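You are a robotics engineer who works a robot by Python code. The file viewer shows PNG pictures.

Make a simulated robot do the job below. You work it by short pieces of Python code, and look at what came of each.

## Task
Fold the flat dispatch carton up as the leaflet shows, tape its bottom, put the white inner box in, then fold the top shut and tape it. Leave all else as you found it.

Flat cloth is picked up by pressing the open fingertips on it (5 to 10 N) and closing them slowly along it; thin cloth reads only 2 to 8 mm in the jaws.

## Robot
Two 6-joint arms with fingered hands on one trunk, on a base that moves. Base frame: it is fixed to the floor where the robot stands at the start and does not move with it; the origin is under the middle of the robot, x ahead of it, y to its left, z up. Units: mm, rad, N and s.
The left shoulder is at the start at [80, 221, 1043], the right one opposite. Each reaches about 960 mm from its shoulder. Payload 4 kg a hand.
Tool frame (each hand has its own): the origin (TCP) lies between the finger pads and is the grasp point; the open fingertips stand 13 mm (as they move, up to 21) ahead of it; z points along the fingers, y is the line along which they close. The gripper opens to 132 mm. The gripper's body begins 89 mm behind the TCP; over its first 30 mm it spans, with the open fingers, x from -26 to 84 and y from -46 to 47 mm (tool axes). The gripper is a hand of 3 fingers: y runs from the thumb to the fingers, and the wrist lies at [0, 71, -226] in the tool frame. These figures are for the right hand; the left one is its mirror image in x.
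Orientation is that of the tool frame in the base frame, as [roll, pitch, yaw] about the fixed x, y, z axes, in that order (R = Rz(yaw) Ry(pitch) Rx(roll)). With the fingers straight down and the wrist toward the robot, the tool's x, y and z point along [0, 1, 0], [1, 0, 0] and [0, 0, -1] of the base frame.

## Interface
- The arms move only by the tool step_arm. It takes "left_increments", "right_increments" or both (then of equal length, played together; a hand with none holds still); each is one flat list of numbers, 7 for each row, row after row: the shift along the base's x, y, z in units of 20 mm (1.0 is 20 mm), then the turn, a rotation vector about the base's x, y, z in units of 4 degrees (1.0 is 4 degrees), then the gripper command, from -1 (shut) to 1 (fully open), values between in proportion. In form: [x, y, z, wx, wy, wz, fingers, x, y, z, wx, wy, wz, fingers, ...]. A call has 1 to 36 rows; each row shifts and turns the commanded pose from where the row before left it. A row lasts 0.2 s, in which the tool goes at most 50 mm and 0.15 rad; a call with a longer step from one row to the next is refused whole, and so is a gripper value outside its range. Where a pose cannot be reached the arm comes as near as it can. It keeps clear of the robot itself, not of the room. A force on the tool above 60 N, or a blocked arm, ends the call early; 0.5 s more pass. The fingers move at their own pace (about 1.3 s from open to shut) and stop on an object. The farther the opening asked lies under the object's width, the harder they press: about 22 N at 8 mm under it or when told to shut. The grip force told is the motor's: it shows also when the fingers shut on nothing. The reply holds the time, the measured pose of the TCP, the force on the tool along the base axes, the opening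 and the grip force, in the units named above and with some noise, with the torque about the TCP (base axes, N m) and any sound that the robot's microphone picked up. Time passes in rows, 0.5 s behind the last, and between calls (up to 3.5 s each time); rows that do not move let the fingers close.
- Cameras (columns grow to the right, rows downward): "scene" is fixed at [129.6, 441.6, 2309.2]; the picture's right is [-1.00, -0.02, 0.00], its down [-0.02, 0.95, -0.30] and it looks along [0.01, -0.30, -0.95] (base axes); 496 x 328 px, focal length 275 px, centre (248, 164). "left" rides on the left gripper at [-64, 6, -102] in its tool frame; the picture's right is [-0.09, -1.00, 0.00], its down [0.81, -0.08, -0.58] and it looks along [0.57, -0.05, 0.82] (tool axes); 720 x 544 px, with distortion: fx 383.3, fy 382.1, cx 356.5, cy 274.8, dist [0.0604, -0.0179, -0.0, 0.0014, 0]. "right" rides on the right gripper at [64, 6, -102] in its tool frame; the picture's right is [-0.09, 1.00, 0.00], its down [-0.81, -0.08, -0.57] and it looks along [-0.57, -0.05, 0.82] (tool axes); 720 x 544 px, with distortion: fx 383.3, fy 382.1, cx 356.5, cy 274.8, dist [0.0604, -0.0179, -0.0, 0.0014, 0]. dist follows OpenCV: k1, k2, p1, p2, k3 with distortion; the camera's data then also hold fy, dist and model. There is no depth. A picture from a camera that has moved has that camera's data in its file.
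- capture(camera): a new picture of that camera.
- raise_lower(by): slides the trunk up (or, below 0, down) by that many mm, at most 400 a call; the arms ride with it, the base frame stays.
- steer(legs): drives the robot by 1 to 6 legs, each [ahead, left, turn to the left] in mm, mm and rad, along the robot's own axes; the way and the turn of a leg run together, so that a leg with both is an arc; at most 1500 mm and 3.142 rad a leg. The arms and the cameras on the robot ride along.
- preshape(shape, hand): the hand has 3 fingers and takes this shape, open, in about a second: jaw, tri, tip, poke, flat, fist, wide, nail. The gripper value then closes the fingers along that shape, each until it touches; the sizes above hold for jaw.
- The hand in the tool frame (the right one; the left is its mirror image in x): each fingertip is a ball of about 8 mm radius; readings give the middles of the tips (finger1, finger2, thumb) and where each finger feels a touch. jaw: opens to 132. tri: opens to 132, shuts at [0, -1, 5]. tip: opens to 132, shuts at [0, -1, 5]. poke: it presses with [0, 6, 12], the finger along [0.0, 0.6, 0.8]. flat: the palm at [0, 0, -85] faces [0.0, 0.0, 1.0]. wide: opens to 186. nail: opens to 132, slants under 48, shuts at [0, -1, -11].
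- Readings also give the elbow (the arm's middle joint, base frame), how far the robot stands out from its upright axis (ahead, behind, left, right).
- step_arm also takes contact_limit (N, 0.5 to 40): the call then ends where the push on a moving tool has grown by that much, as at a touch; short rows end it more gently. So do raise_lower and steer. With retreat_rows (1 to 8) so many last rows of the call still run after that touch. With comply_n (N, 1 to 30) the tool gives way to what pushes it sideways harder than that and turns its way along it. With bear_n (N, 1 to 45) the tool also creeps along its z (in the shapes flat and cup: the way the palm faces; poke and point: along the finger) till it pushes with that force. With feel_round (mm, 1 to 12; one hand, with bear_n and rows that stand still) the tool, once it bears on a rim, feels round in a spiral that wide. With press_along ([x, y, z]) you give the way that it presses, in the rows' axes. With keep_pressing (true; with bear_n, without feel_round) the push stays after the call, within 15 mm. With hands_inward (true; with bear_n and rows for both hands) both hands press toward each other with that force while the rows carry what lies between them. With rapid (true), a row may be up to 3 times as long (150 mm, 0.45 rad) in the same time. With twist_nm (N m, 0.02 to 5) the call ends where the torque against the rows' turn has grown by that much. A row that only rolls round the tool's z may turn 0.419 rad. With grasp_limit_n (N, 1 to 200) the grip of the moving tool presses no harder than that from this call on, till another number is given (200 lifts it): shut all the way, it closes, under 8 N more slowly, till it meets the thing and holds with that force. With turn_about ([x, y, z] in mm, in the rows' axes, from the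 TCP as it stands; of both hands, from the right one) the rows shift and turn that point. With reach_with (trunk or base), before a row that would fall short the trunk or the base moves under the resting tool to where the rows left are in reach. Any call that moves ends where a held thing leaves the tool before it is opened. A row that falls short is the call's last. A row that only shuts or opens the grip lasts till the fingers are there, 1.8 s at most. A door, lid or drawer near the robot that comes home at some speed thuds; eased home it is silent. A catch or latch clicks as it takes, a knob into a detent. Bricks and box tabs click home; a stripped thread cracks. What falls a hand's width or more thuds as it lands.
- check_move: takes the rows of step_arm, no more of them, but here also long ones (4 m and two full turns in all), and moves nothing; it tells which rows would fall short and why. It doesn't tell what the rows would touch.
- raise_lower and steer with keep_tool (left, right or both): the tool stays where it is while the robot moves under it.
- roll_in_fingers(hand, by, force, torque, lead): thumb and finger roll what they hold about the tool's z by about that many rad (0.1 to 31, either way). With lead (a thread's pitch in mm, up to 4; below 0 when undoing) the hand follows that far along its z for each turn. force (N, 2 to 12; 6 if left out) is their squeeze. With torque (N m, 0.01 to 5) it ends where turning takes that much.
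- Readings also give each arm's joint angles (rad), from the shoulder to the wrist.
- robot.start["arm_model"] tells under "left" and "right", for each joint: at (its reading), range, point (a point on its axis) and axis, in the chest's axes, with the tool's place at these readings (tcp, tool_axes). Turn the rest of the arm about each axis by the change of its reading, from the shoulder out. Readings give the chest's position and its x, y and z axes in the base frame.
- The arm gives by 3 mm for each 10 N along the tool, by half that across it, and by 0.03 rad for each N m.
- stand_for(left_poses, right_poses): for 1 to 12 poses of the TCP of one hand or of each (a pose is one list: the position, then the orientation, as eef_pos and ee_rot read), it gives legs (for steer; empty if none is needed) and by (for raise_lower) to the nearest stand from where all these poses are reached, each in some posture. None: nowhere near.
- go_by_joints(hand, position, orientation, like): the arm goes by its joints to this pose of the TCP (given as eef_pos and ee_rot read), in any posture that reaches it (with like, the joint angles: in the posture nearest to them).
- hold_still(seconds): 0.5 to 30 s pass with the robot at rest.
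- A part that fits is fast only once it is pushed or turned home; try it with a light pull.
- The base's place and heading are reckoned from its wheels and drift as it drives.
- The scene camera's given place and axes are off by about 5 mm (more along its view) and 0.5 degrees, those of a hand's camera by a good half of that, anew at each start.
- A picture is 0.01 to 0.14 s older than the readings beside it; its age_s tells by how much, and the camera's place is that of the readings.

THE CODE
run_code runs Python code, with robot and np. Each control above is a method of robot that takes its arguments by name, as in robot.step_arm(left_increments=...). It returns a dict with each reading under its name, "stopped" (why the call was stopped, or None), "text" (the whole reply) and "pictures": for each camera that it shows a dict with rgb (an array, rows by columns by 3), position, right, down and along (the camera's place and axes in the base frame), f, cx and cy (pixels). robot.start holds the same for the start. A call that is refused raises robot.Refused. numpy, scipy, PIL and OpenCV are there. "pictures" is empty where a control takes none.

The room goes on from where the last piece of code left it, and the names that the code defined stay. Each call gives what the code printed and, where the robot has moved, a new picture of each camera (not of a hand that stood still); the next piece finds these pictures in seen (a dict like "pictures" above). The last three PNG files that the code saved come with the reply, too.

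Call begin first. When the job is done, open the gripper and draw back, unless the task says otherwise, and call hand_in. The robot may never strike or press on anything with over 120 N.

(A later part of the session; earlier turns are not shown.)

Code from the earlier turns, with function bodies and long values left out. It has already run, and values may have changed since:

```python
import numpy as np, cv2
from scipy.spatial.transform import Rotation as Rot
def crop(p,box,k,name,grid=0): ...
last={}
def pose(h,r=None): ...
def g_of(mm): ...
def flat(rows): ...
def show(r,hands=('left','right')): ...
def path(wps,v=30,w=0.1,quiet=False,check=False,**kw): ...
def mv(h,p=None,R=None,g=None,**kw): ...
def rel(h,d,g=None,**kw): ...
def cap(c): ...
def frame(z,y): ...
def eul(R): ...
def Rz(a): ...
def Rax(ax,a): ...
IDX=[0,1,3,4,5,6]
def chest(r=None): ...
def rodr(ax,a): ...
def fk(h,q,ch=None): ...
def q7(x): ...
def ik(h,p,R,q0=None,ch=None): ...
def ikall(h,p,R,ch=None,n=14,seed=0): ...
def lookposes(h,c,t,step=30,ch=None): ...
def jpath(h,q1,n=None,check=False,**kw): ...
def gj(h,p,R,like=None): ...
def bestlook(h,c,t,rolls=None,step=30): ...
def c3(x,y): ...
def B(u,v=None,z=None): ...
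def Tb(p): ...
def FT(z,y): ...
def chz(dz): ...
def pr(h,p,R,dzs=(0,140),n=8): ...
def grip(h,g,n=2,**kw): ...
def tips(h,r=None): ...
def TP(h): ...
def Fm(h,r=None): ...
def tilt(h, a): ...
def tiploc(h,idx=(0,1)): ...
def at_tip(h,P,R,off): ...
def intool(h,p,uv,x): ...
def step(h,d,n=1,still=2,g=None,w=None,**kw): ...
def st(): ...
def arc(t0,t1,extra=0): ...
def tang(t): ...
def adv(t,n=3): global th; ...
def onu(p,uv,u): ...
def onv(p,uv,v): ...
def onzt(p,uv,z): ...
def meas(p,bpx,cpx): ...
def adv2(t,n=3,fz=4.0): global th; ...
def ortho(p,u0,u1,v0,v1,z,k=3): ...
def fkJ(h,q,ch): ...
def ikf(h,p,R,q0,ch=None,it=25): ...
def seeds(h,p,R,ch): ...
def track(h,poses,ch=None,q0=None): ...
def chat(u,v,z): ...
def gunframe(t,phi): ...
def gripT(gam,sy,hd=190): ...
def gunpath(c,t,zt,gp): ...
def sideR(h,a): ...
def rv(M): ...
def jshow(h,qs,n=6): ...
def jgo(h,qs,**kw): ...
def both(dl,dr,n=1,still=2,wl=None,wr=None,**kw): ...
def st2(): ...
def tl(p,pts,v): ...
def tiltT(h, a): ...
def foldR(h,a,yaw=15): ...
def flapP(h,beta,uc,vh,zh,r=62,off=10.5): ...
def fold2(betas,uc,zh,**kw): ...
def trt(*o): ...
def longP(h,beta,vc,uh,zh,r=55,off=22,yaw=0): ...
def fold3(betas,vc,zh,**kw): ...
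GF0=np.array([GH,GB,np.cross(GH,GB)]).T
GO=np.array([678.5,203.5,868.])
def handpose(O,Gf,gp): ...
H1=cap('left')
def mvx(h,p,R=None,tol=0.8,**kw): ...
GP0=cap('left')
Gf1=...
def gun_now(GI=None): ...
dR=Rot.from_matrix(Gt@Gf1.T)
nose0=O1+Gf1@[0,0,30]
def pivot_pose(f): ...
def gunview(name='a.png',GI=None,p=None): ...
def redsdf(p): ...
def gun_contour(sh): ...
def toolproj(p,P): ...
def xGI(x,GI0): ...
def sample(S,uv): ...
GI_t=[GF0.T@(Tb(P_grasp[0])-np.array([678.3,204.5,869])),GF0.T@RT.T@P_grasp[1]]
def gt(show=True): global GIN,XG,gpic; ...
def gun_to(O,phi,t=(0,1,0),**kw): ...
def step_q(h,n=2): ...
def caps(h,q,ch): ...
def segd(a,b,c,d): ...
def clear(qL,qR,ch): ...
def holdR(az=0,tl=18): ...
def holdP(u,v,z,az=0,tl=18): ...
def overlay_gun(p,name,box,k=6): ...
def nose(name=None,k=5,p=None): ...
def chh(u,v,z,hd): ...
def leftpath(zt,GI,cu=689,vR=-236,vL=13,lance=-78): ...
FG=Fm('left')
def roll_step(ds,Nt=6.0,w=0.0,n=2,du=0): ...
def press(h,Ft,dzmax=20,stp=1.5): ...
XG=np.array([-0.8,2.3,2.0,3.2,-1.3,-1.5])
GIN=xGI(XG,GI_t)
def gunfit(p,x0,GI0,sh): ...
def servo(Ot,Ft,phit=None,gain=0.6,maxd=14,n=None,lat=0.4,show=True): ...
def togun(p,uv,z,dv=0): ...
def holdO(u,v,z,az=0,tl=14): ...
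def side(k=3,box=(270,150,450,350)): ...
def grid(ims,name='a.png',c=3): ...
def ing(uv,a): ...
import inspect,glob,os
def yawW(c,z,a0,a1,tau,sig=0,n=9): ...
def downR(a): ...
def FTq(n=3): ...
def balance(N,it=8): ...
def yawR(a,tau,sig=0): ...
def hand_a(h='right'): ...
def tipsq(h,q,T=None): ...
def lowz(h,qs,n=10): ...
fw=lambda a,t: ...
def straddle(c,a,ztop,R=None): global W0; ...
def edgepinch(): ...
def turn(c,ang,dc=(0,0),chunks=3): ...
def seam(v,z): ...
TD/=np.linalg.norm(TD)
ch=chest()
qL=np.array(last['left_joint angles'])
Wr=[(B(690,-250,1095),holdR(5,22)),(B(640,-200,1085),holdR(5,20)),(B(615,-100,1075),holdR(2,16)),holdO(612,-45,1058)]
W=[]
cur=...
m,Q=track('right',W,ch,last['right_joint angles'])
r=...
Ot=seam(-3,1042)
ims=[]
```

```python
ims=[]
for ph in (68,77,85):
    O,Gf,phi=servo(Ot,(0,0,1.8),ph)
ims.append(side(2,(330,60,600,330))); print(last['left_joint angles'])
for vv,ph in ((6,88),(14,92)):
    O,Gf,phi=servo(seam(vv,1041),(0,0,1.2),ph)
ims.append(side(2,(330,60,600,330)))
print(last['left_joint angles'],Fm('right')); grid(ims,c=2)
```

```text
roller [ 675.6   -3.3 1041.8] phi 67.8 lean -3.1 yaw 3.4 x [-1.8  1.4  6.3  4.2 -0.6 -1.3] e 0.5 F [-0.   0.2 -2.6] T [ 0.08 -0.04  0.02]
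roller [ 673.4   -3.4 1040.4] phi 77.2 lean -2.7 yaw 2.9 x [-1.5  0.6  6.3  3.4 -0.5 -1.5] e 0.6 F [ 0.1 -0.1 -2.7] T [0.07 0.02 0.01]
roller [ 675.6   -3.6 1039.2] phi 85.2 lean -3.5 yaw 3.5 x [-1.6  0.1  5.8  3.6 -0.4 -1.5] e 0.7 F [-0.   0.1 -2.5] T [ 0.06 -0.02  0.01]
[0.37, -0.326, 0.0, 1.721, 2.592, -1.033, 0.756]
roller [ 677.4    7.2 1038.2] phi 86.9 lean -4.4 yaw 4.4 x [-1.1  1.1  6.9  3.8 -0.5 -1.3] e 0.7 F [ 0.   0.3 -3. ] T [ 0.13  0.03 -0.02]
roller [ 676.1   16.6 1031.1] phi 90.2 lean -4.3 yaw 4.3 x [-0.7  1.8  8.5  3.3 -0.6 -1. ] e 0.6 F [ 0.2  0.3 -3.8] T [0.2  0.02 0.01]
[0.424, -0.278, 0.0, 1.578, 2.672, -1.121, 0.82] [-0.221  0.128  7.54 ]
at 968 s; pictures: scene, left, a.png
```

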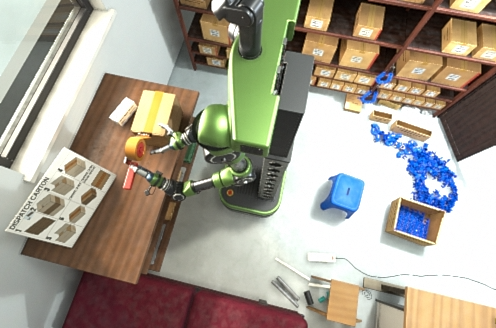

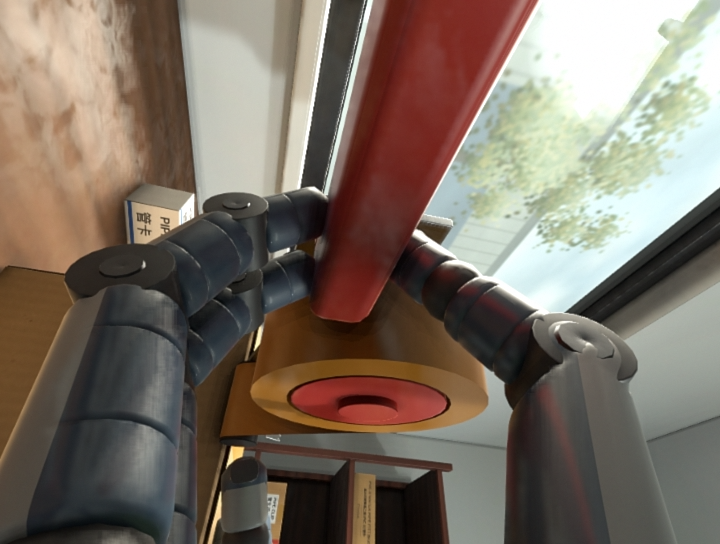

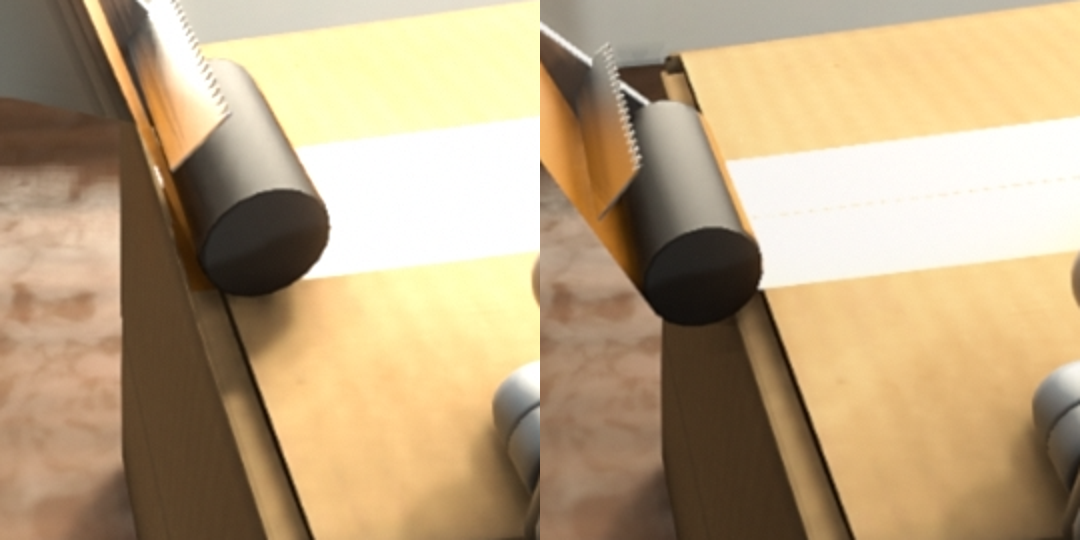

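```python
ims=[]
O,Gf,phi=servo(seam(24,1026),(0,0,0),94)
O,Gf,phi=servo(seam(28,1016),(0,0,0),97); ims.append(side(2,(300,100,570,370)))
O,Gf,phi=servo(seam(27,1012),(0,0,0),99)
for k in range(8):
    F=Fm('left')-FG
    if F[1]>4.8: break
    step('left',-TD*(1.5 if F[1]<1.5 else 0.7),still=3); print((Fm('left')-FG).round(1))
gt(); ims.append(side(2,(300,100,570,370)))
print(last['left_joint angles'],Fm('right')); grid(ims,c=2)
```

```text
roller [ 675.8   23.9 1024.8] phi 93.1 lean -3.9 yaw 3.9 x [ 0.1  2.1  9.6  3.2 -0.8 -0.7] e 0.5 F [-0.2  0.2 -3.9] T [0.29 0.05 0.02]
roller [ 675.5   28.7 1016.6] phi 97.2 lean -3.3 yaw 3.3 x [ 0.4  2.1  9.6  3.3 -0.7 -0.7] e 0.5 F [-0.2 -0.2 -3.8] T [ 0.26  0.01 -0.02]
roller [ 674.4   26.9 1013.4] phi 99.1 lean -3.7 yaw 3.8 x [ 0.2  1.9  9.5  3.3 -0.8 -0.8] e 0.4 F [-0.1 -0.1 -4.4] T [ 0.27  0.04 -0.02]
[ 0.   0.1 -0.1]
[-0.2  0.2 -0.3]
[-0.2  0.6 -0.5]
[-0.1  1.7  0.1]
[-0.1  4.2  0.1]
  > heard: rip
[0.  4.6 0.2]
[ 0.1  4.4 -0.2]
[-0.1  5.5  0.1]
roller [ 675.1   19.7 1014.8] phi 99.5 lean -3.7 yaw 3.8 x [ 0.   1.9  9.3  3.3 -0.9 -1. ] e 0.4 F [-0.   5.3 -4. ] T [0.27 0.06 0.03]
[0.391, -0.197, 0.0, 1.302, 2.854, -1.286, 0.792] [-0.509 -1.882  7.93 ]
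at 981 s; pictures: scene, left, a.png
```

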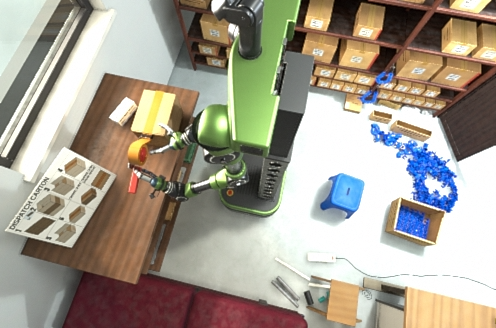

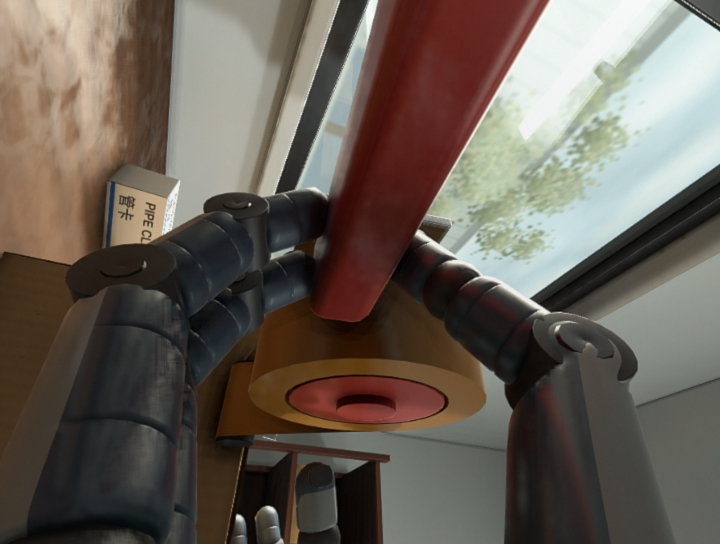

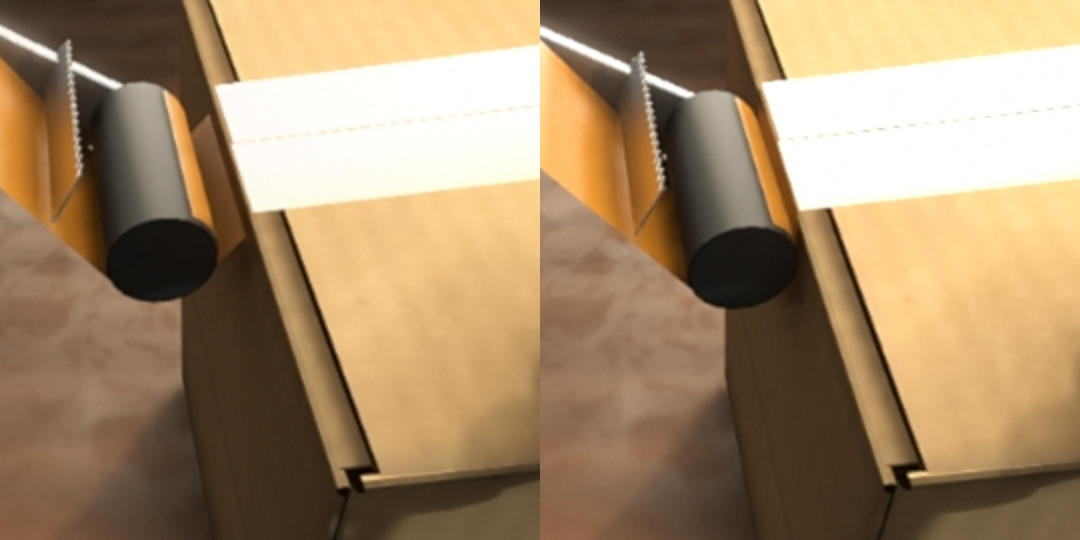

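```python
def wall_roll(zend,Nt=5.3,dphi=-0.3):
    for k in range(14):
        O,Gf=gun_now()
        if O[2]<zend+1.5: break
        N=(Fm('left')-FG)@TD; dv=float(np.clip((N-Nt)*0.3,-1.2,1.2))
        wv=np.cross([0,0,1.],TD)*dphi; Rn=Rot.from_rotvec(wv,degrees=True).as_matrix()
        d=TD*dv+[0,0,-min(7,O[2]-zend)]+Rn@(TP('left')-O)-(TP('left')-O)
        step('left',d,n=2,still=3,w=wv); gt()
    print(last['left_joint angles'],Fm('right'))
wall_roll(976); grid([side(3,(300,120,540,400))],c=1)
```

```text
roller [ 672.7   18.3 1010.3] phi 99.6 lean -3.0 yaw 3.2 x [-0.   1.   8.9  3.5 -0.9 -1.2] e 0.4 F [ 0.1  4.3 -3.5] T [ 0.23  0.05 -0.05]
  > heard: rip
roller [ 673.8   18.9 1003.9] phi 99.7 lean -2.9 yaw 3.0 x [-0.   1.2  8.5  3.2 -0.8 -1.2] e 0.4 F [-0.3  4.3 -4. ] T [0.21 0.   0.04]
roller [673.3  19.3 996.3] phi 99.3 lean -2.7 yaw 2.8 x [-0.1  1.   8.6  3.2 -0.9 -1.3] e 0.5 F [-0.4  5.  -4. ] T [ 0.19  0.07 -0.01]
roller [673.1  20.5 988.3] phi 98.7 lean -2.7 yaw 2.7 x [ 0.   0.8  8.8  2.5 -0.8 -1.2] e 0.4 F [-0.4  4.9 -4. ] T [0.19 0.06 0.02]
  > heard: rip
roller [671.5  18.1 983.5] phi 98.6 lean -2.7 yaw 2.9 x [-0.   0.6  8.8  2.7 -0.8 -1.3] e 0.6 F [-0.2  5.3 -3.4] T [0.24 0.05 0.01]
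roller [673.2  18.1 977.2] phi 98.8 lean -2.6 yaw 2.8 x [-0.1  0.5  8.5  2.7 -0.8 -1.3] e 0.5 F [-0.6  4.5 -3.7] T [0.21 0.03 0.01]
[0.396, -0.129, 0.0, 1.117, 2.841, -1.408, 0.745] [-0.781 -3.031  7.87 ]
at 987 s; pictures: scene, left, a.png
```

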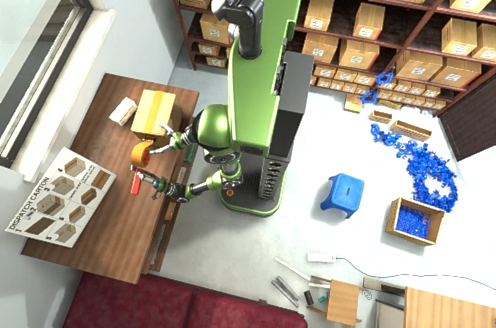

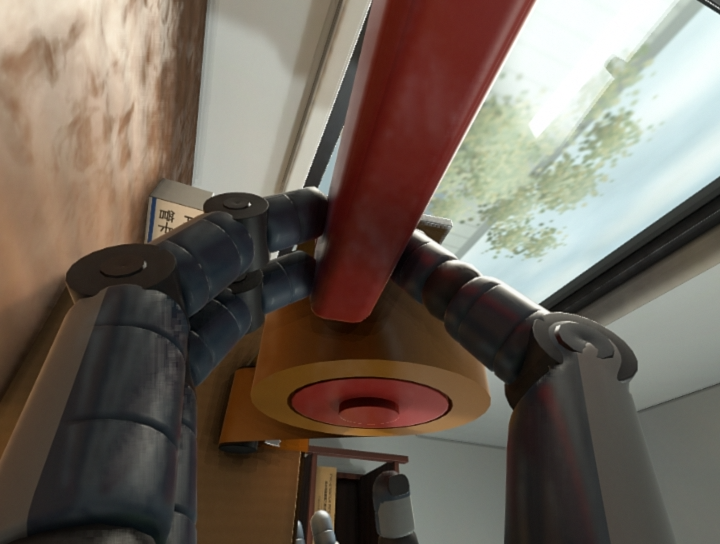

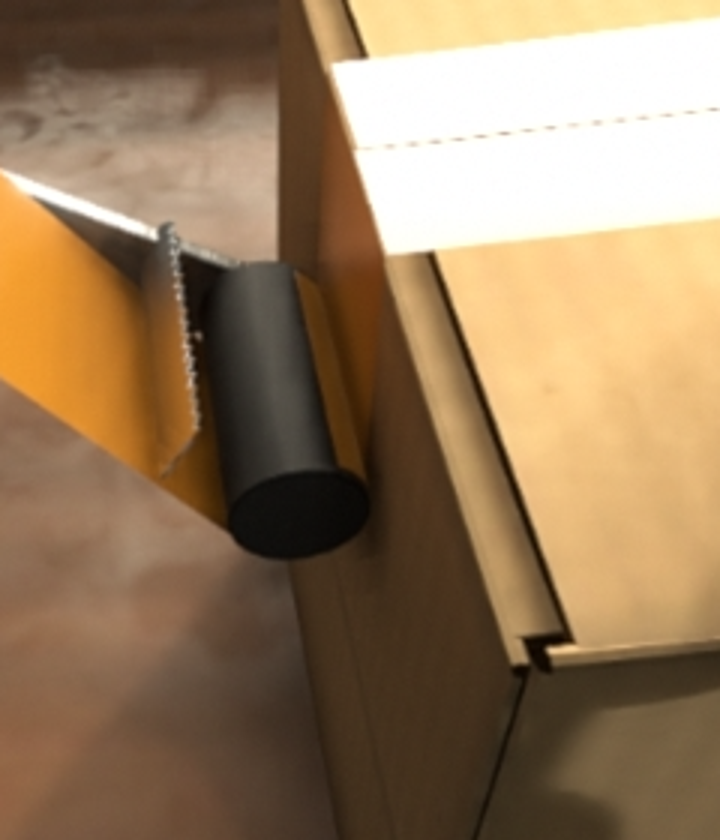

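```python
step('left',TD*3,n=2,still=3); O,Gf,phi=gt()
Ot=np.array([673.5,25,979.]); ims=[]
for ph in (90,80,70,60,52,46):
    O,Gf,phi=servo(Ot,(0,0,0),ph)
    if ph in (60,46): ims.append(side(2,(230,60,510,380)))
grid(ims,c=2)
```

```text
roller [672.9  20.  972.5] phi 97.2 lean -3.5 yaw 3.5 x [-0.   1.5  9.5  3.2 -0.6 -0.7] e 0.4 F [-0.  -0.1 -4.2] T [0.25 0.02 0.04]
roller [673.7  26.4 975.9] phi 89.8 lean -3.5 yaw 3.5 x [ 0.   1.7  9.8  2.6 -0.5 -0.6] e 0.4 F [-0.1 -0.1 -3.8] T [ 0.31  0.08 -0.01]
roller [676.4  24.5 979.8] phi 80.1 lean -4.0 yaw 4.0 x [ 0.1  2.   9.9  3.1 -0.5 -0.3] e 0.4 F [ 0.1  0.2 -4.1] T [ 0.32  0.06 -0.01]
roller [674.7  25.  978.9] phi 69.7 lean -3.6 yaw 3.6 x [-0.2  2.  10.   2.8 -0.4 -0.2] e 0.4 F [-0.2 -0.1 -4. ] T [0.3  0.06 0.  ]
roller [673.2  25.7 978. ] phi 59.9 lean -3.0 yaw 3.7 x [-0.2  2.  10.   2.1 -0.1  0.2] e 0.5 F [ 0.2  0.  -4.4] T [ 0.3   0.05 -0.01]
roller [673.   27.8 977.5] phi 51.8 lean -3.0 yaw 4.0 x [ 0.   2.1 10.   1.5  0.1  0.6] e 0.5 F [-0.1 -0.1 -4.1] T [0.3  0.05 0.03]
roller [672.6  24.  980.4] phi 46.5 lean -2.9 yaw 3.9 x [0.2 2.5 9.8 0.4 0.6 1.3] e 0.6 F [ 0.  -0.2 -3.8] T [ 0.24  0.05 -0.03]
at 999 s; pictures: scene, left, a.png
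```

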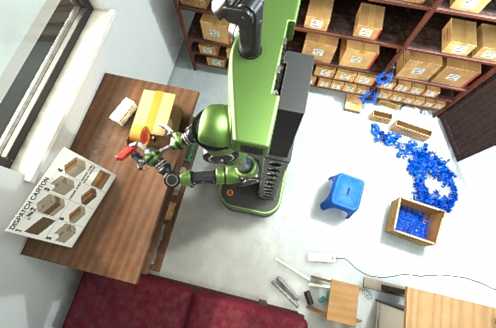

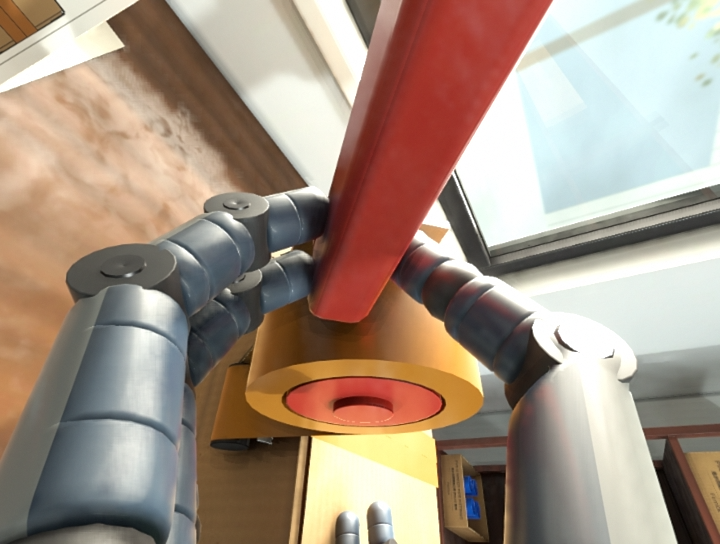

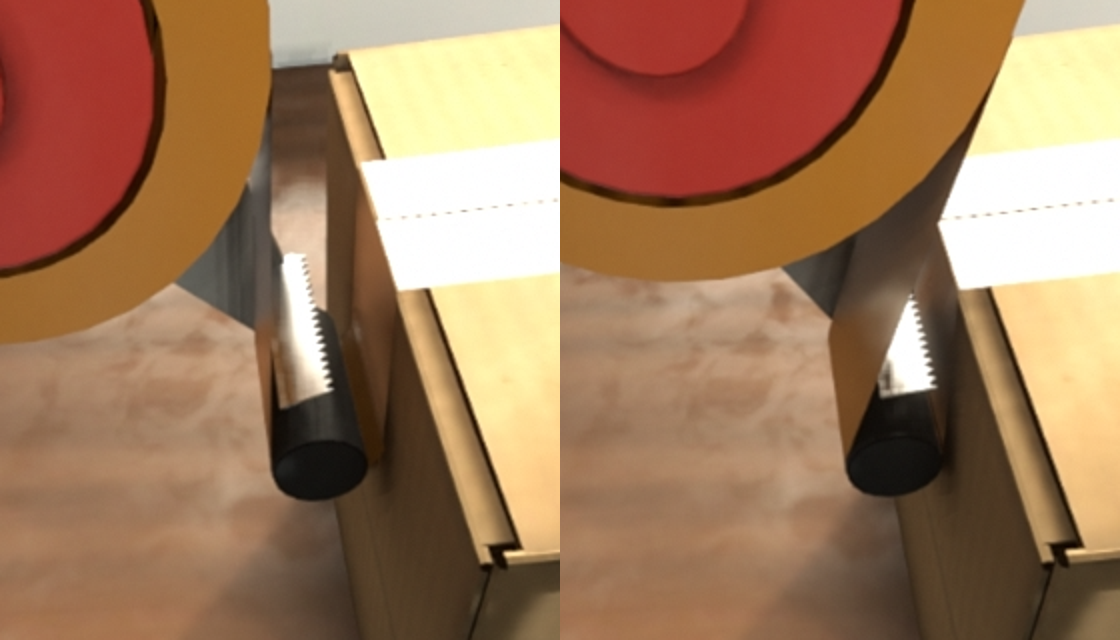

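```python
O,Gf,phi=servo(np.array([673.5,27,979.]),(0,0,0),41)
O,Gf,phi=servo(np.array([673.5,27,979.]),(0,0,0),38)
ims=[side(2,(230,60,510,380))]
def cut(maxn=14,Fmax=2.3):
    for k in range(maxn):
        r=step('left',-TD*1.6,still=3); F=Fm('left')-FG; print(F.round(1),end=' ')
        if 'snap' in r['text']: print('CUT'); return True
        if F@TD>Fmax: break
    return False
ok=cut(); gt(); ims.append(side(2,(230,60,510,380))); grid(ims,c=2)
```

```text
roller [672.5  25.6 978.7] phi 40.8 lean -1.0 yaw 2.0 x [-0.3  1.1  9.8  1.9  0.1  0.2] e 0.5 F [ 0.  -0.1 -4.2] T [0.27 0.04 0.02]
roller [671.3  26.5 981. ] phi 38.4 lean -2.4 yaw 3.9 x [-0.4  1.2  9.7  2.1  0.1  0.3] e 0.5 F [ 0.1 -0.3 -4.2] T [0.26 0.   0.05]
[-0.1 -0.1 -0.1] [-0.1  0.6  0. ] [-0.1  0.3  0.1] [-0.1  0.5  0.6] [-0.2  1.3  0.6] [-0.3  1.2  0.6] [-0.2  2.3  0.8] roller [672.8  24.7 977.8] phi 36.3 lean -3.1 yaw 4.2 x [-0.5  2.1 11.4 -0.4  1.1  2.3] e 0.7 F [-0.2  2.1 -3.4] T [ 0.41  0.08 -0.05]
at 1009 s; pictures: scene, left, a.png
```

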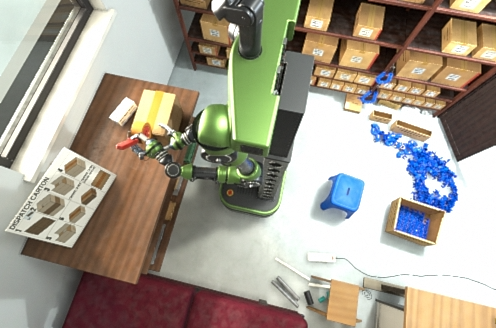

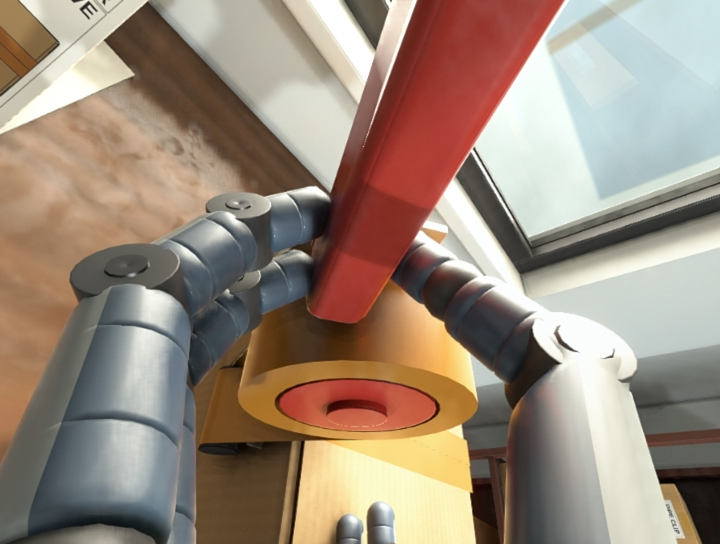

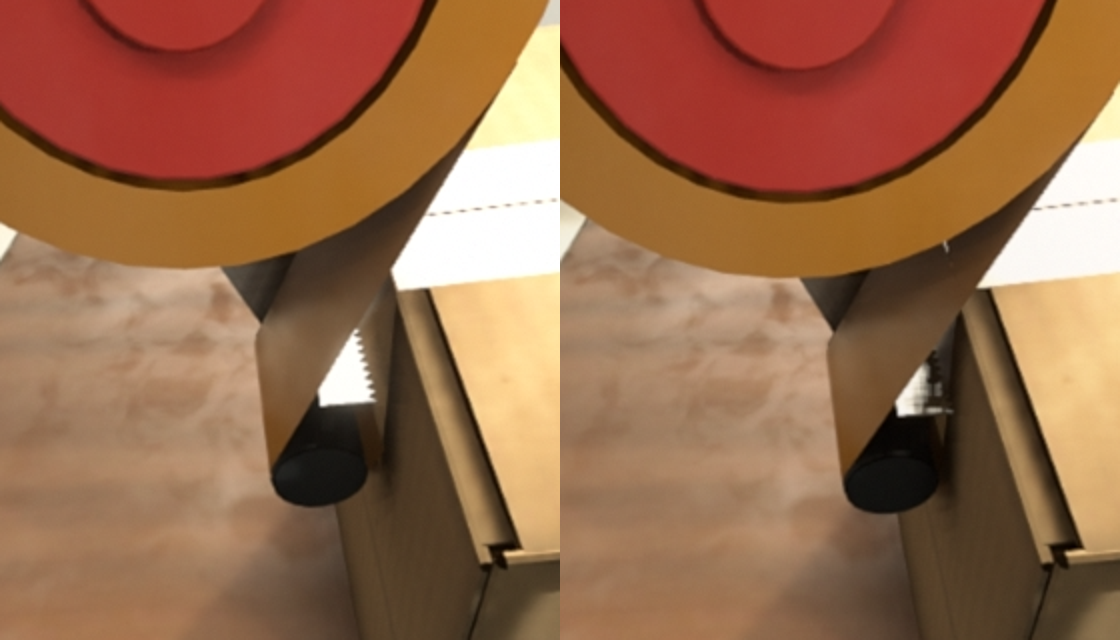

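```python
step('left',TD*8,n=2,still=3); gt()
O,Gf,phi=servo(np.array([673.5,27,985.]),(0,0,0),40)
O,Gf,phi=servo(np.array([673.5,26,985.]),(0,0,0),40)
ims=[side(2,(230,60,510,380))]
ok=cut(); gt(); ims.append(side(2,(230,60,510,380))); grid(ims,c=2)
```

```text
roller [672.7  27.  978.8] phi 37.7 lean -2.8 yaw 4.3 x [-0.2  1.6 10.2  1.3  0.4  0.9] e 0.5 F [-0.1 -0.3 -3.9] T [ 0.26  0.04 -0.01]
roller [672.3  25.5 984.8] phi 39.5 lean -2.1 yaw 3.5 x [-0.2  1.5 10.3  1.2  0.4  0.8] e 0.4 F [-0.1 -0.2 -4.4] T [ 0.24  0.05 -0.01]
roller [672.8  27.2 984.2] phi 40.2 lean -2.3 yaw 3.6 x [-0.2  1.5 10.3  1.8  0.2  0.6] e 0.6 F [ 0.1  0.1 -3.9] T [0.23 0.02 0.  ]
[0.1 0.  0.3] [-0.1 -0.  -0. ] [ 0.3  0.2 -0. ] [-0.3  0.4  0.1] [0.1 0.9 0.3] [-0.2  1.5  0.3] [0.  2.  0.8]   > heard: snap
[0.2 2.5 1.2] CUT
roller [676.   24.9 981.5] phi 37.8 lean -3.8 yaw 4.7 x [-0.1  3.2 12.2 -1.2  1.4  2.9] e 0.9 F [ 0.2  2.3 -2.9] T [ 0.5   0.08 -0.01]
at 1020 s; pictures: scene, left, a.png
```

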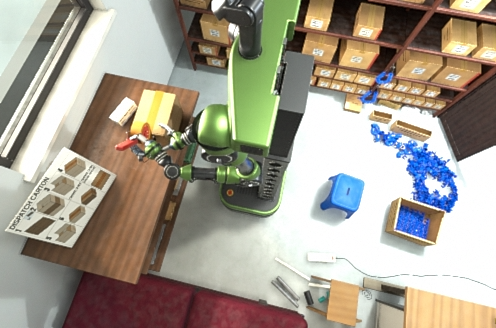

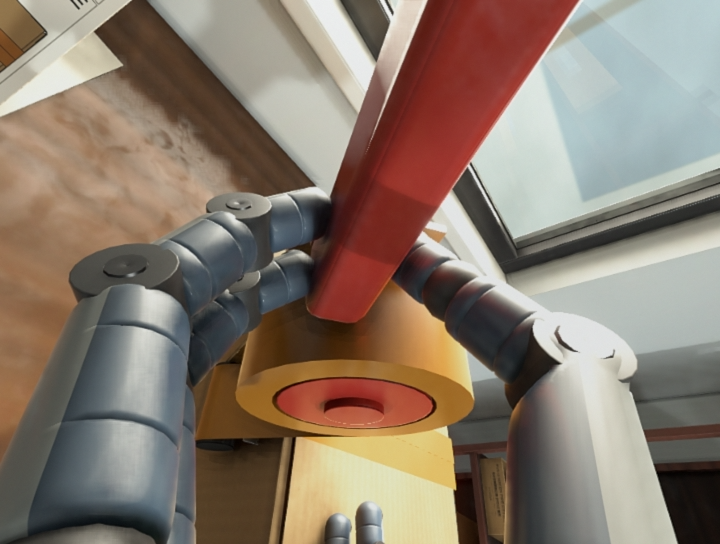

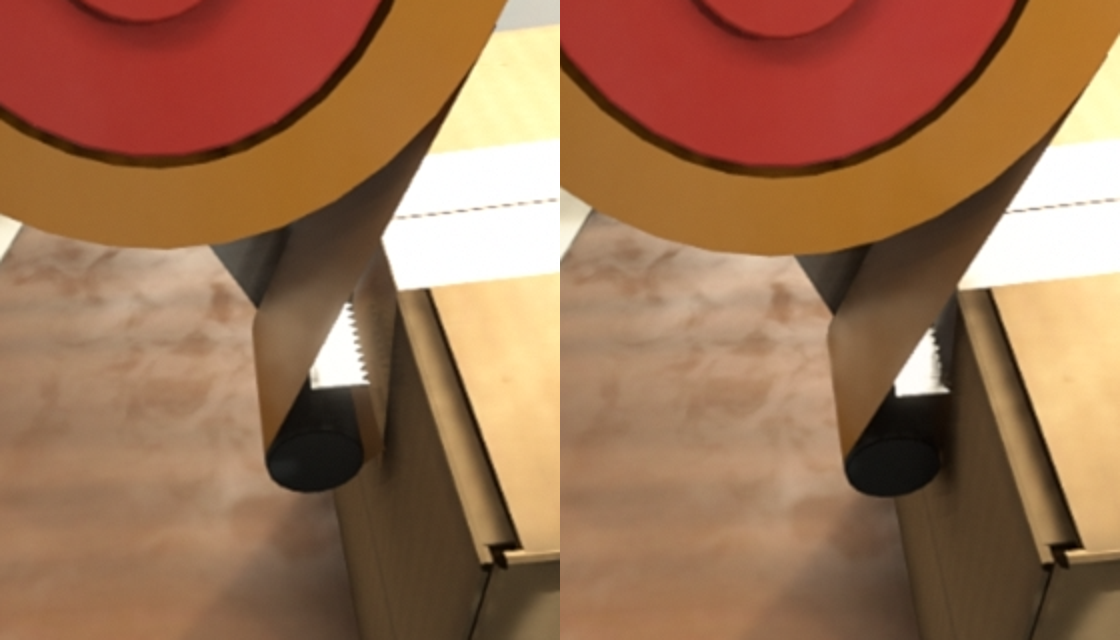

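```python
step('left',TD*15,n=3,still=2); gt(); step('left',TD*45+[5,0,8],n=4,still=3); gt()
p=cap('right'); crop(p,(200,40,600,440),2,'a.png')
print('PV' in globals(), [k for k in ('PV','Gf1','dR','nose0','GF0','GO','P_grasp','Rh') if k in globals()])
print(Gf1,dR.as_rotvec(degrees=True),nose0,GF0,GO,GI_t)
for f in np.linspace(0,1,6):
    O_,G_,tau=pivot_pose(f); print(round(f,1),O_.round(0),round(tau),G_[:,0].round(2),G_[:,1].round(2),G_[:,2].round(2))
```

```text
roller [676.2  32.7 983.5] phi 39.8 lean -3.6 yaw 4.6 x [-0.1  2.8 10.5 -0.3  1.   2.2] e 0.7 F [-0.1  0.2 -4.4] T [0.25 0.03 0.  ]
roller [676.3  76.  991.6] phi 39.5 lean -3.1 yaw 4.4 x [ 0.2  2.3 10.9  0.8  0.6  1.4] e 0.6 F [-0.3  0.4 -4.1] T [0.24 0.04 0.  ]
True ['PV', 'Gf1', 'dR', 'nose0', 'GF0', 'GO', 'P_grasp', 'Rh']
[[ 0.023  1.     0.003]
 [ 0.993 -0.023  0.113]
 [ 0.113  0.    -0.994]] [ 36.921 -79.563 -46.127] [678.761 210.746 839.239] [[ 0.023  1.     0.   ]
 [ 1.    -0.023  0.   ]
 [ 0.     0.    -1.   ]] [678.5 203.5 868. ] [array([183.538,  34.829,  -5.1  ]), array([[-0.95 , -0.   , -0.311],
       [-0.   , -1.   ,  0.001],
       [-0.311,  0.002,  0.95 ]])]
0.0 [679. 207. 869.] 7 [0.02 0.99 0.11] [ 1.   -0.02  0.  ] [ 0.    0.11 -0.99]
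0.2 [670. 204. 870.] 22 [0.13 0.96 0.26] [ 0.95 -0.2   0.26] [ 0.3   0.21 -0.93]
0.4 [661. 203. 869.] 39 [0.18 0.89 0.42] [ 0.8  -0.39  0.46] [ 0.58  0.25 -0.78]
0.6 [655. 204. 873.] 56 [0.18 0.79 0.58] [ 0.57 -0.57  0.59] [ 0.8   0.23 -0.55]
0.8 [650. 207. 901.] 74 [0.11 0.68 0.72] [ 0.29 -0.72  0.63] [ 0.95  0.14 -0.28]
1.0 [649. 211. 926.] 90 [0.   0.57 0.82] [ 0.   -0.82  0.57] [ 1.  0. -0.]
at 1023 s; pictures: scene, left, a.png
```

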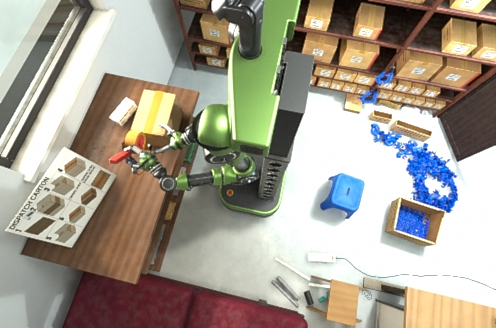

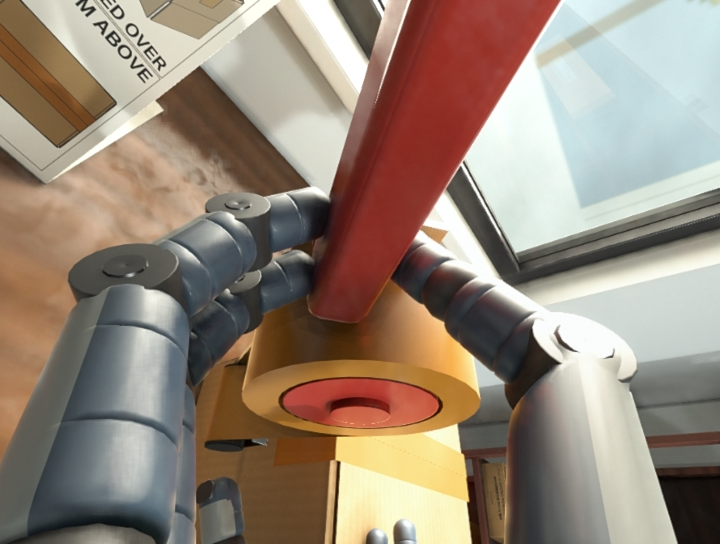

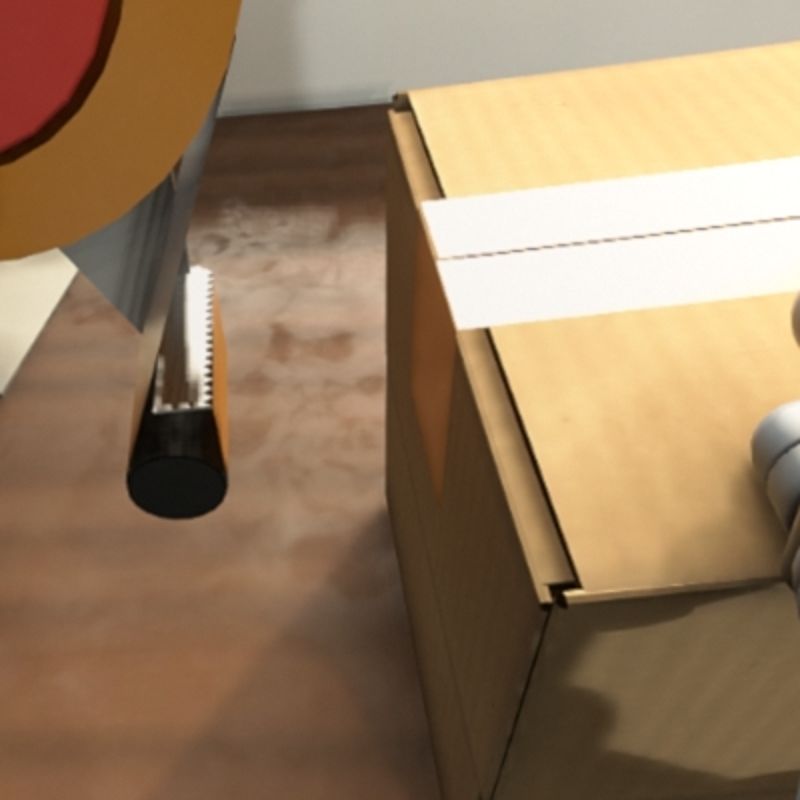

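```python
step('right',(0,0,28),n=3)
r=path({'right':[(B(625,-100,1078),holdR(0,15)),(B(650,-200,1088),holdR(0,18)),(B(690,-330,1105),holdR(5,22))]},v=28)
print(last['right_joint angles'])
O,Gf,phi=gt()
gun_to([670,200,990],35); gt()
W=[]
for f in (1,0.9,0.8,0.7,0.6,0.5,0.4,0.3,0.2,0.1,0):
    O_,G_,tau=pivot_pose(f); W.append(handpose(O_,G_,GIN))
m,Q=track('left',W,q0=last['left_joint angles']); print(m); print(Q[:,IDX].round(2)); print([Tb(w[0]).round(0) for w in W])
```

```text
right pos [ 611.9 -463.9 1106. ] rot [-3.139 -1.19  -0.121] F [0.1, 1.4, 0.2] open 131.5 gf 0.0
  > right joints allow a turn about the tool's z of: [1.745, -4.014]
  > stops so far: 1
[0.429, -0.192, 0.0, 2.1, 1.183, -1.37, 0.677]
roller [676.6  77.1 989.8] phi 39.3 lean -2.9 yaw 4.4 x [ 0.4  2.4 10.9  0.9  0.6  1.3] e 0.9 F [-0.5 -0.1 -3.9] T [0.24 0.02 0.01]
roller [668.4 199.9 988.9] phi 34.5 lean 1.3 yaw -0.8 x [ 0.2  0.8 11.7  3.1 -0.8 -1.1] e 0.6 F [ 0.1 -0.1 -4.2] T [0.24 0.04 0.  ]
0.33601973635000126
[[ 0.83 -0.14  1.77  1.87 -1.53  0.88]
 [ 0.79 -0.13  1.79  1.79 -1.38  1.01]
 [ 0.75 -0.11  1.78  1.69 -1.24  1.15]
 [ 0.71 -0.08  1.76  1.57 -1.11  1.3 ]
 [ 0.67 -0.04  1.71  1.44 -1.01  1.47]
 [ 0.64  0.01  1.67  1.27 -0.93  1.68]
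 [ 0.61  0.07  1.62  1.08 -0.9   1.93]
 [ 0.6   0.13  1.56  0.9  -0.91  2.15]
 [ 0.58  0.2   1.47  0.75 -0.93  2.35]
 [ 0.58  0.28  1.36  0.62 -0.97  2.52]
 [ 0.57  0.35  1.23  0.51 -1.    2.67]]
[array([ 643.,  290., 1098.]), array([ 660.,  299., 1080.]), array([ 676.,  309., 1059.]), array([ 690.,  320., 1034.]), array([ 702.,  331., 1006.]), array([712., 343., 984.]), array([719., 354., 969.]), array([723., 365., 952.]), array([724., 375., 934.]), array([722., 384., 915.]), array([717., 391., 896.])]
at 1030 s; pictures: scene, right, left
```

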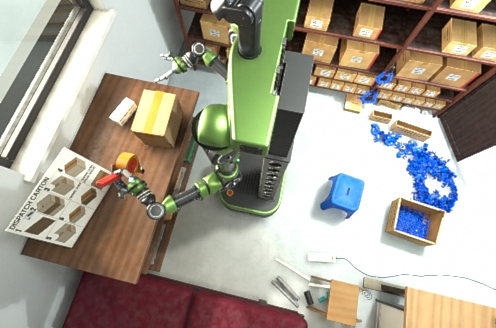

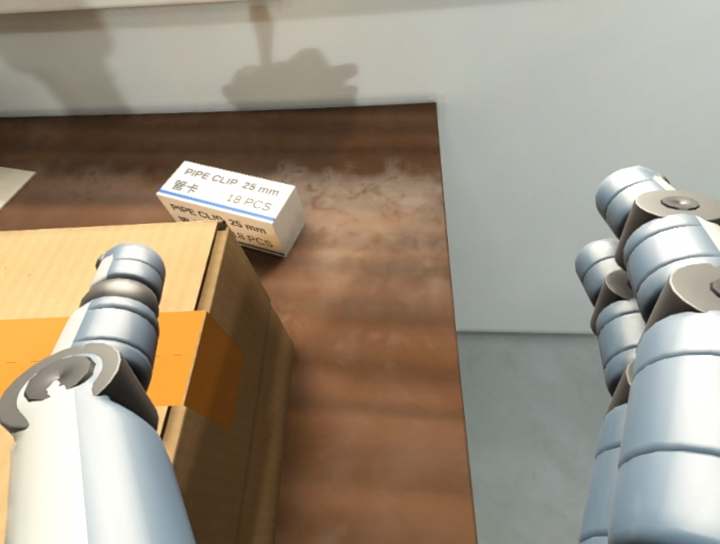

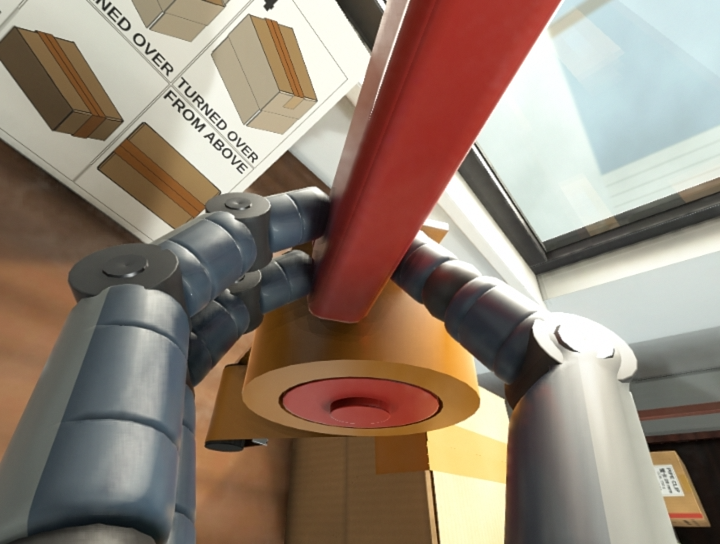

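```python
def gun_pose(O_,G_,**kw):
    r=mv('left',*handpose(O_,G_,GIN),quiet=True,**kw); step_q('left',3); return r
def gstat():
    gt(False); O,Gf=gun_now(); n=O+Gf@[0,0,30]; tau=np.degrees(np.arccos(abs(Gf[2,2])))
    print('nose',n.round(1),'clr %.1f'%(n[2]-12*np.sin(np.radians(tau))-839),'tau %.0f'%tau,'h',Gf[:,0].round(2),'x',XG.round(1),'F',Fm('left').round(1),'T',Tb(last['left_ft_torque']).round(2),'TCP',TP('left').round(0))
for f,dz in ((1,15),(0.85,10),(0.7,8),(0.6,6)):
    O_,G_,tau=pivot_pose(f); gun_pose(O_+[0,0,dz],G_,v=15,w=0.07); gstat()
for k in range(12):
    if Fm('left')[2]>-3.0: break
    step('left',(0,0,-2.5),still=3)
gstat()
```

```text
nose [678.4 209.4 942.1] clr 91.1 tau 90 h [-0.    0.58  0.82] x [-0.2  0.5 11.5  2.8 -0.8 -0.9] F [ 0.1 -0.2 -4.1] T [0.2  0.03 0.01] TCP [ 642.  289. 1114.]
nose [685.5 215.4 912. ] clr 61.2 tau 79 h [0.04 0.65 0.76] x [ 0.3  3.4 11.3  1.8 -0.   0.5] F [-0.4  0.1 -3.8] T [ 0.26  0.04 -0.02] TCP [ 668.  305. 1081.]
nose [690.5 215.9 880.5] clr 30.4 tau 68 h [0.08 0.73 0.68] x [ 0.4  7.9 10.4  0.2  1.2  2.5] F [-0.1  0.  -4.3] T [ 0.26 -0.02 -0.04] TCP [ 691.  319. 1040.]
nose [682.  212.8 857.6] clr 8.6 tau 57 h [0.16 0.78 0.61] x [ 1.7  9.8 10.8  2.9  0.1  1.3] F [-0.1  0.3 -4.2] T [0.26 0.   0.04] TCP [ 705.  329. 1010.]
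nose [678.1 202.2 842.9] clr -5.9 tau 54 h [0.19 0.81 0.55] x [ 1.4  6.3  8.9  3.7 -0.4  0. ] F [ 0.3 -0.3 -2.8] T [ 0.12  0.06 -0.01] TCP [706. 328. 987.]
at 1048 s; pictures: scene, left
```

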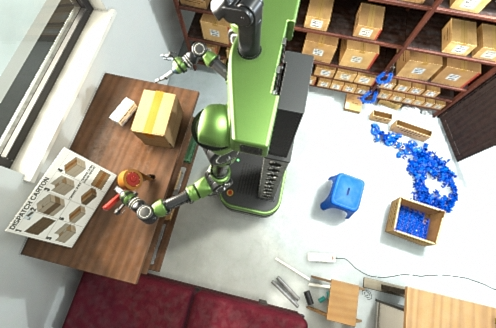

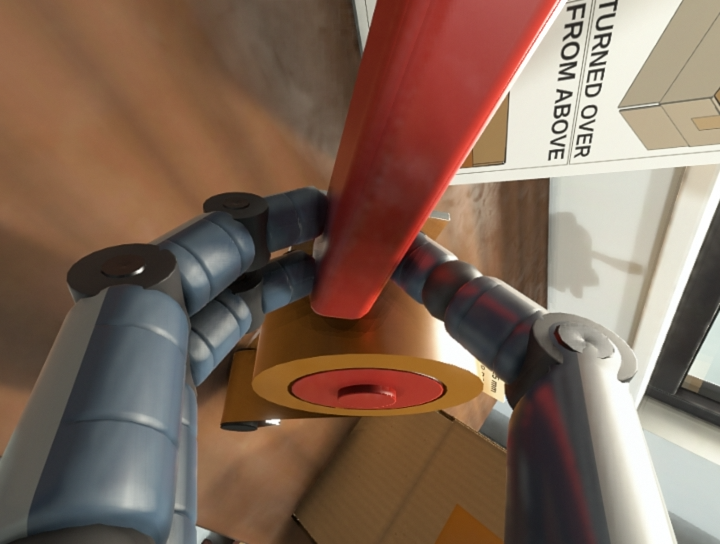

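```python
def pivot_step(Gt,Ft=-2.5,frac=1.0):
    O,Gf=gun_now(); n=O+Gf@[0,0,30]
    w=Rot.from_matrix(Gt@Gf.T).as_rotvec()*frac; Rn=Rot.from_rotvec(w).as_matrix()
    t0=np.arccos(abs(Gf[2,2])); t1=np.arccos(abs((Rn@Gf)[2,2]))
    dz=float(np.clip((Fm('left')[2]-Ft)*2.0,-3,3))+12*(np.sin(t1)-np.sin(t0))
    d=n+Rn@(TP('left')-n)-TP('left')+[0,0,dz]
    step('left',d,n=max(3,int(np.linalg.norm(d)/5)),still=3,w=np.degrees(w)); gstat()
for f in (0.5,0.42,0.34,0.26,0.18,0.1):
    pivot_step(pivot_pose(f)[1])
```

```text
nose [677.5 200.6 841.3] clr -6.6 tau 47 h [0.19 0.85 0.5 ] x [ 1.8  5.9  8.6  3.4 -0.6 -0.3] F [-0.2  0.  -2.9] T [0.13 0.1  0.01] TCP [711. 334. 977.]
nose [676.8 198.4 841.3] clr -5.4 tau 40 h [0.19 0.88 0.43] x [ 2.1  4.9  8.1  3.1 -0.6 -0.4] F [ 0.2  0.7 -2.6] T [0.11 0.08 0.02] TCP [718. 341. 964.]
nose [678.1 200.6 840.2] clr -5.4 tau 33 h [0.16 0.91 0.37] x [ 2.5  4.9  7.7  2.3 -0.3 -0.1] F [-0.1 -0.2 -2.7] T [0.05 0.11 0.01] TCP [721. 350. 953.]
nose [679.3 202.8 837.7] clr -6.7 tau 27 h [0.12 0.94 0.33] x [ 3.6  6.8  6.8 -0.5  0.9  2.5] F [-0.2 -0.2 -3. ] T [ 0.02  0.11 -0.02] TCP [723. 357. 938.]
nose [678.1 201.4 838.7] clr -4.2 tau 19 h [0.12 0.96 0.24] x [4.3 6.1 6.2 0.2 1.  2. ] F [-0.2  0.  -2.6] T [ 0.05  0.12 -0.02] TCP [726. 366. 922.]
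nose [678.7 205.  835.8] clr -6.0 tau 14 h [0.07 0.98 0.2 ] x [ 4.6  7.3  6.2 -1.5  1.6  3.4] F [-0.1  0.3 -2.4] T [ 0.09  0.18 -0.03] TCP [724. 373. 908.]
at 1056 s; pictures: scene, left
```

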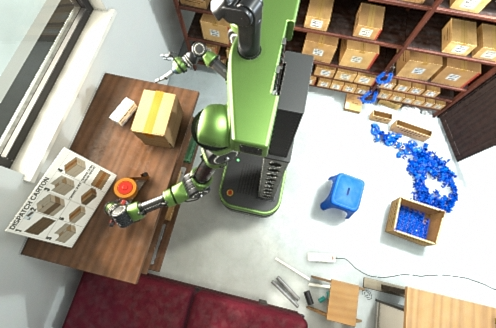

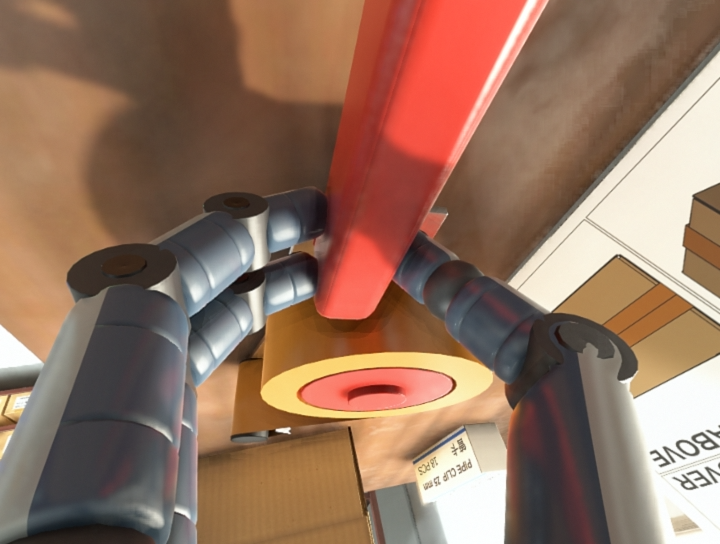

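```python
pivot_step(pivot_pose(0.0)[1])
pivot_step(GF0,frac=0.5)
for k in range(10):
    if Fm('left')[2]>-0.4: break
    O,Gf=gun_now(); n=O+Gf@[0,0,30]
    step('left',(0,0,-2),still=3,w=(-0.5,0,0)); print(TP('left').round(1),Fm('left').round(1),Tb(last['left_ft_torque']).round(2))
gstat()
```

```text
nose [678.5 203.4 834.9] clr -5.4 tau 6 h [0.02 0.99 0.11] x [ 4.7  6.9  6.3 -2.3  1.8  3.4] F [-0.2  0.  -2.8] T [-0.    0.12 -0.01] TCP [719. 379. 886.]
nose [679.7 205.7 834.2] clr -5.5 tau 3 h [0.01 1.   0.06] x [ 4.9  7.5  5.9 -4.4  2.4  4.3] F [ 0.1 -0.3 -2.6] T [ 0.    0.14 -0.06] TCP [720. 382. 876.]
[719.6 382.4 875.1] [-0.6 -1.1  2.8] [ 0.    0.14 -0.05]
nose [682.1 202.6 829.7] clr -10.3 tau 5 h [0.   1.   0.08] x [ 4.5  9.2  5.1 -0.6  2.3  4.6] F [-0.6 -1.1  2.8] T [ 0.    0.14 -0.05] TCP [720. 382. 875.]
at 1060 s; pictures: scene, left
```

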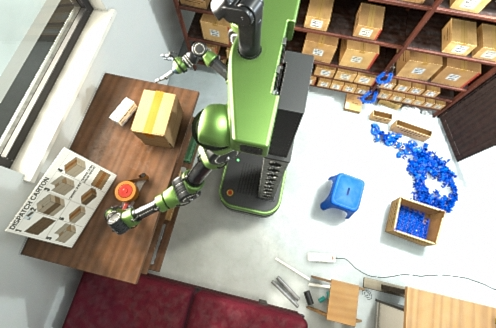

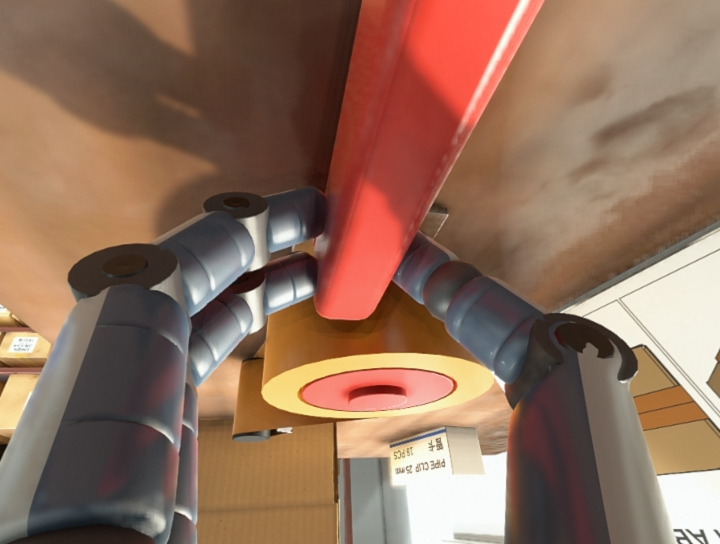

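```python
step('left',(0,0,0.7),still=2)
P_put=pose('left')
step('left',(0,0,0),still=6,g=g_of(60)); print(Fm('left'),last['left_opening'])
a_=cap('left')
step('left',(0,20,75),n=6); b_=cap('left')
grid([a_['rgb'],b_['rgb'],GP0['rgb'],H1['rgb']],c=2); st(); print(last['left_joint angles'])
```

```text
[-0.075  0.117  0.47 ] 59.1
R [ 698.354 -354.84  1103.972] [-0.403  0.07   0.03 ] 131.5 | L [682.739 395.96  939.426] [-0.392 -0.081  0.32 ]
[0.67, 0.426, 0.0, 1.225, 0.749, -1.203, 2.566]
at 1065 s; pictures: scene, left, a.png
```

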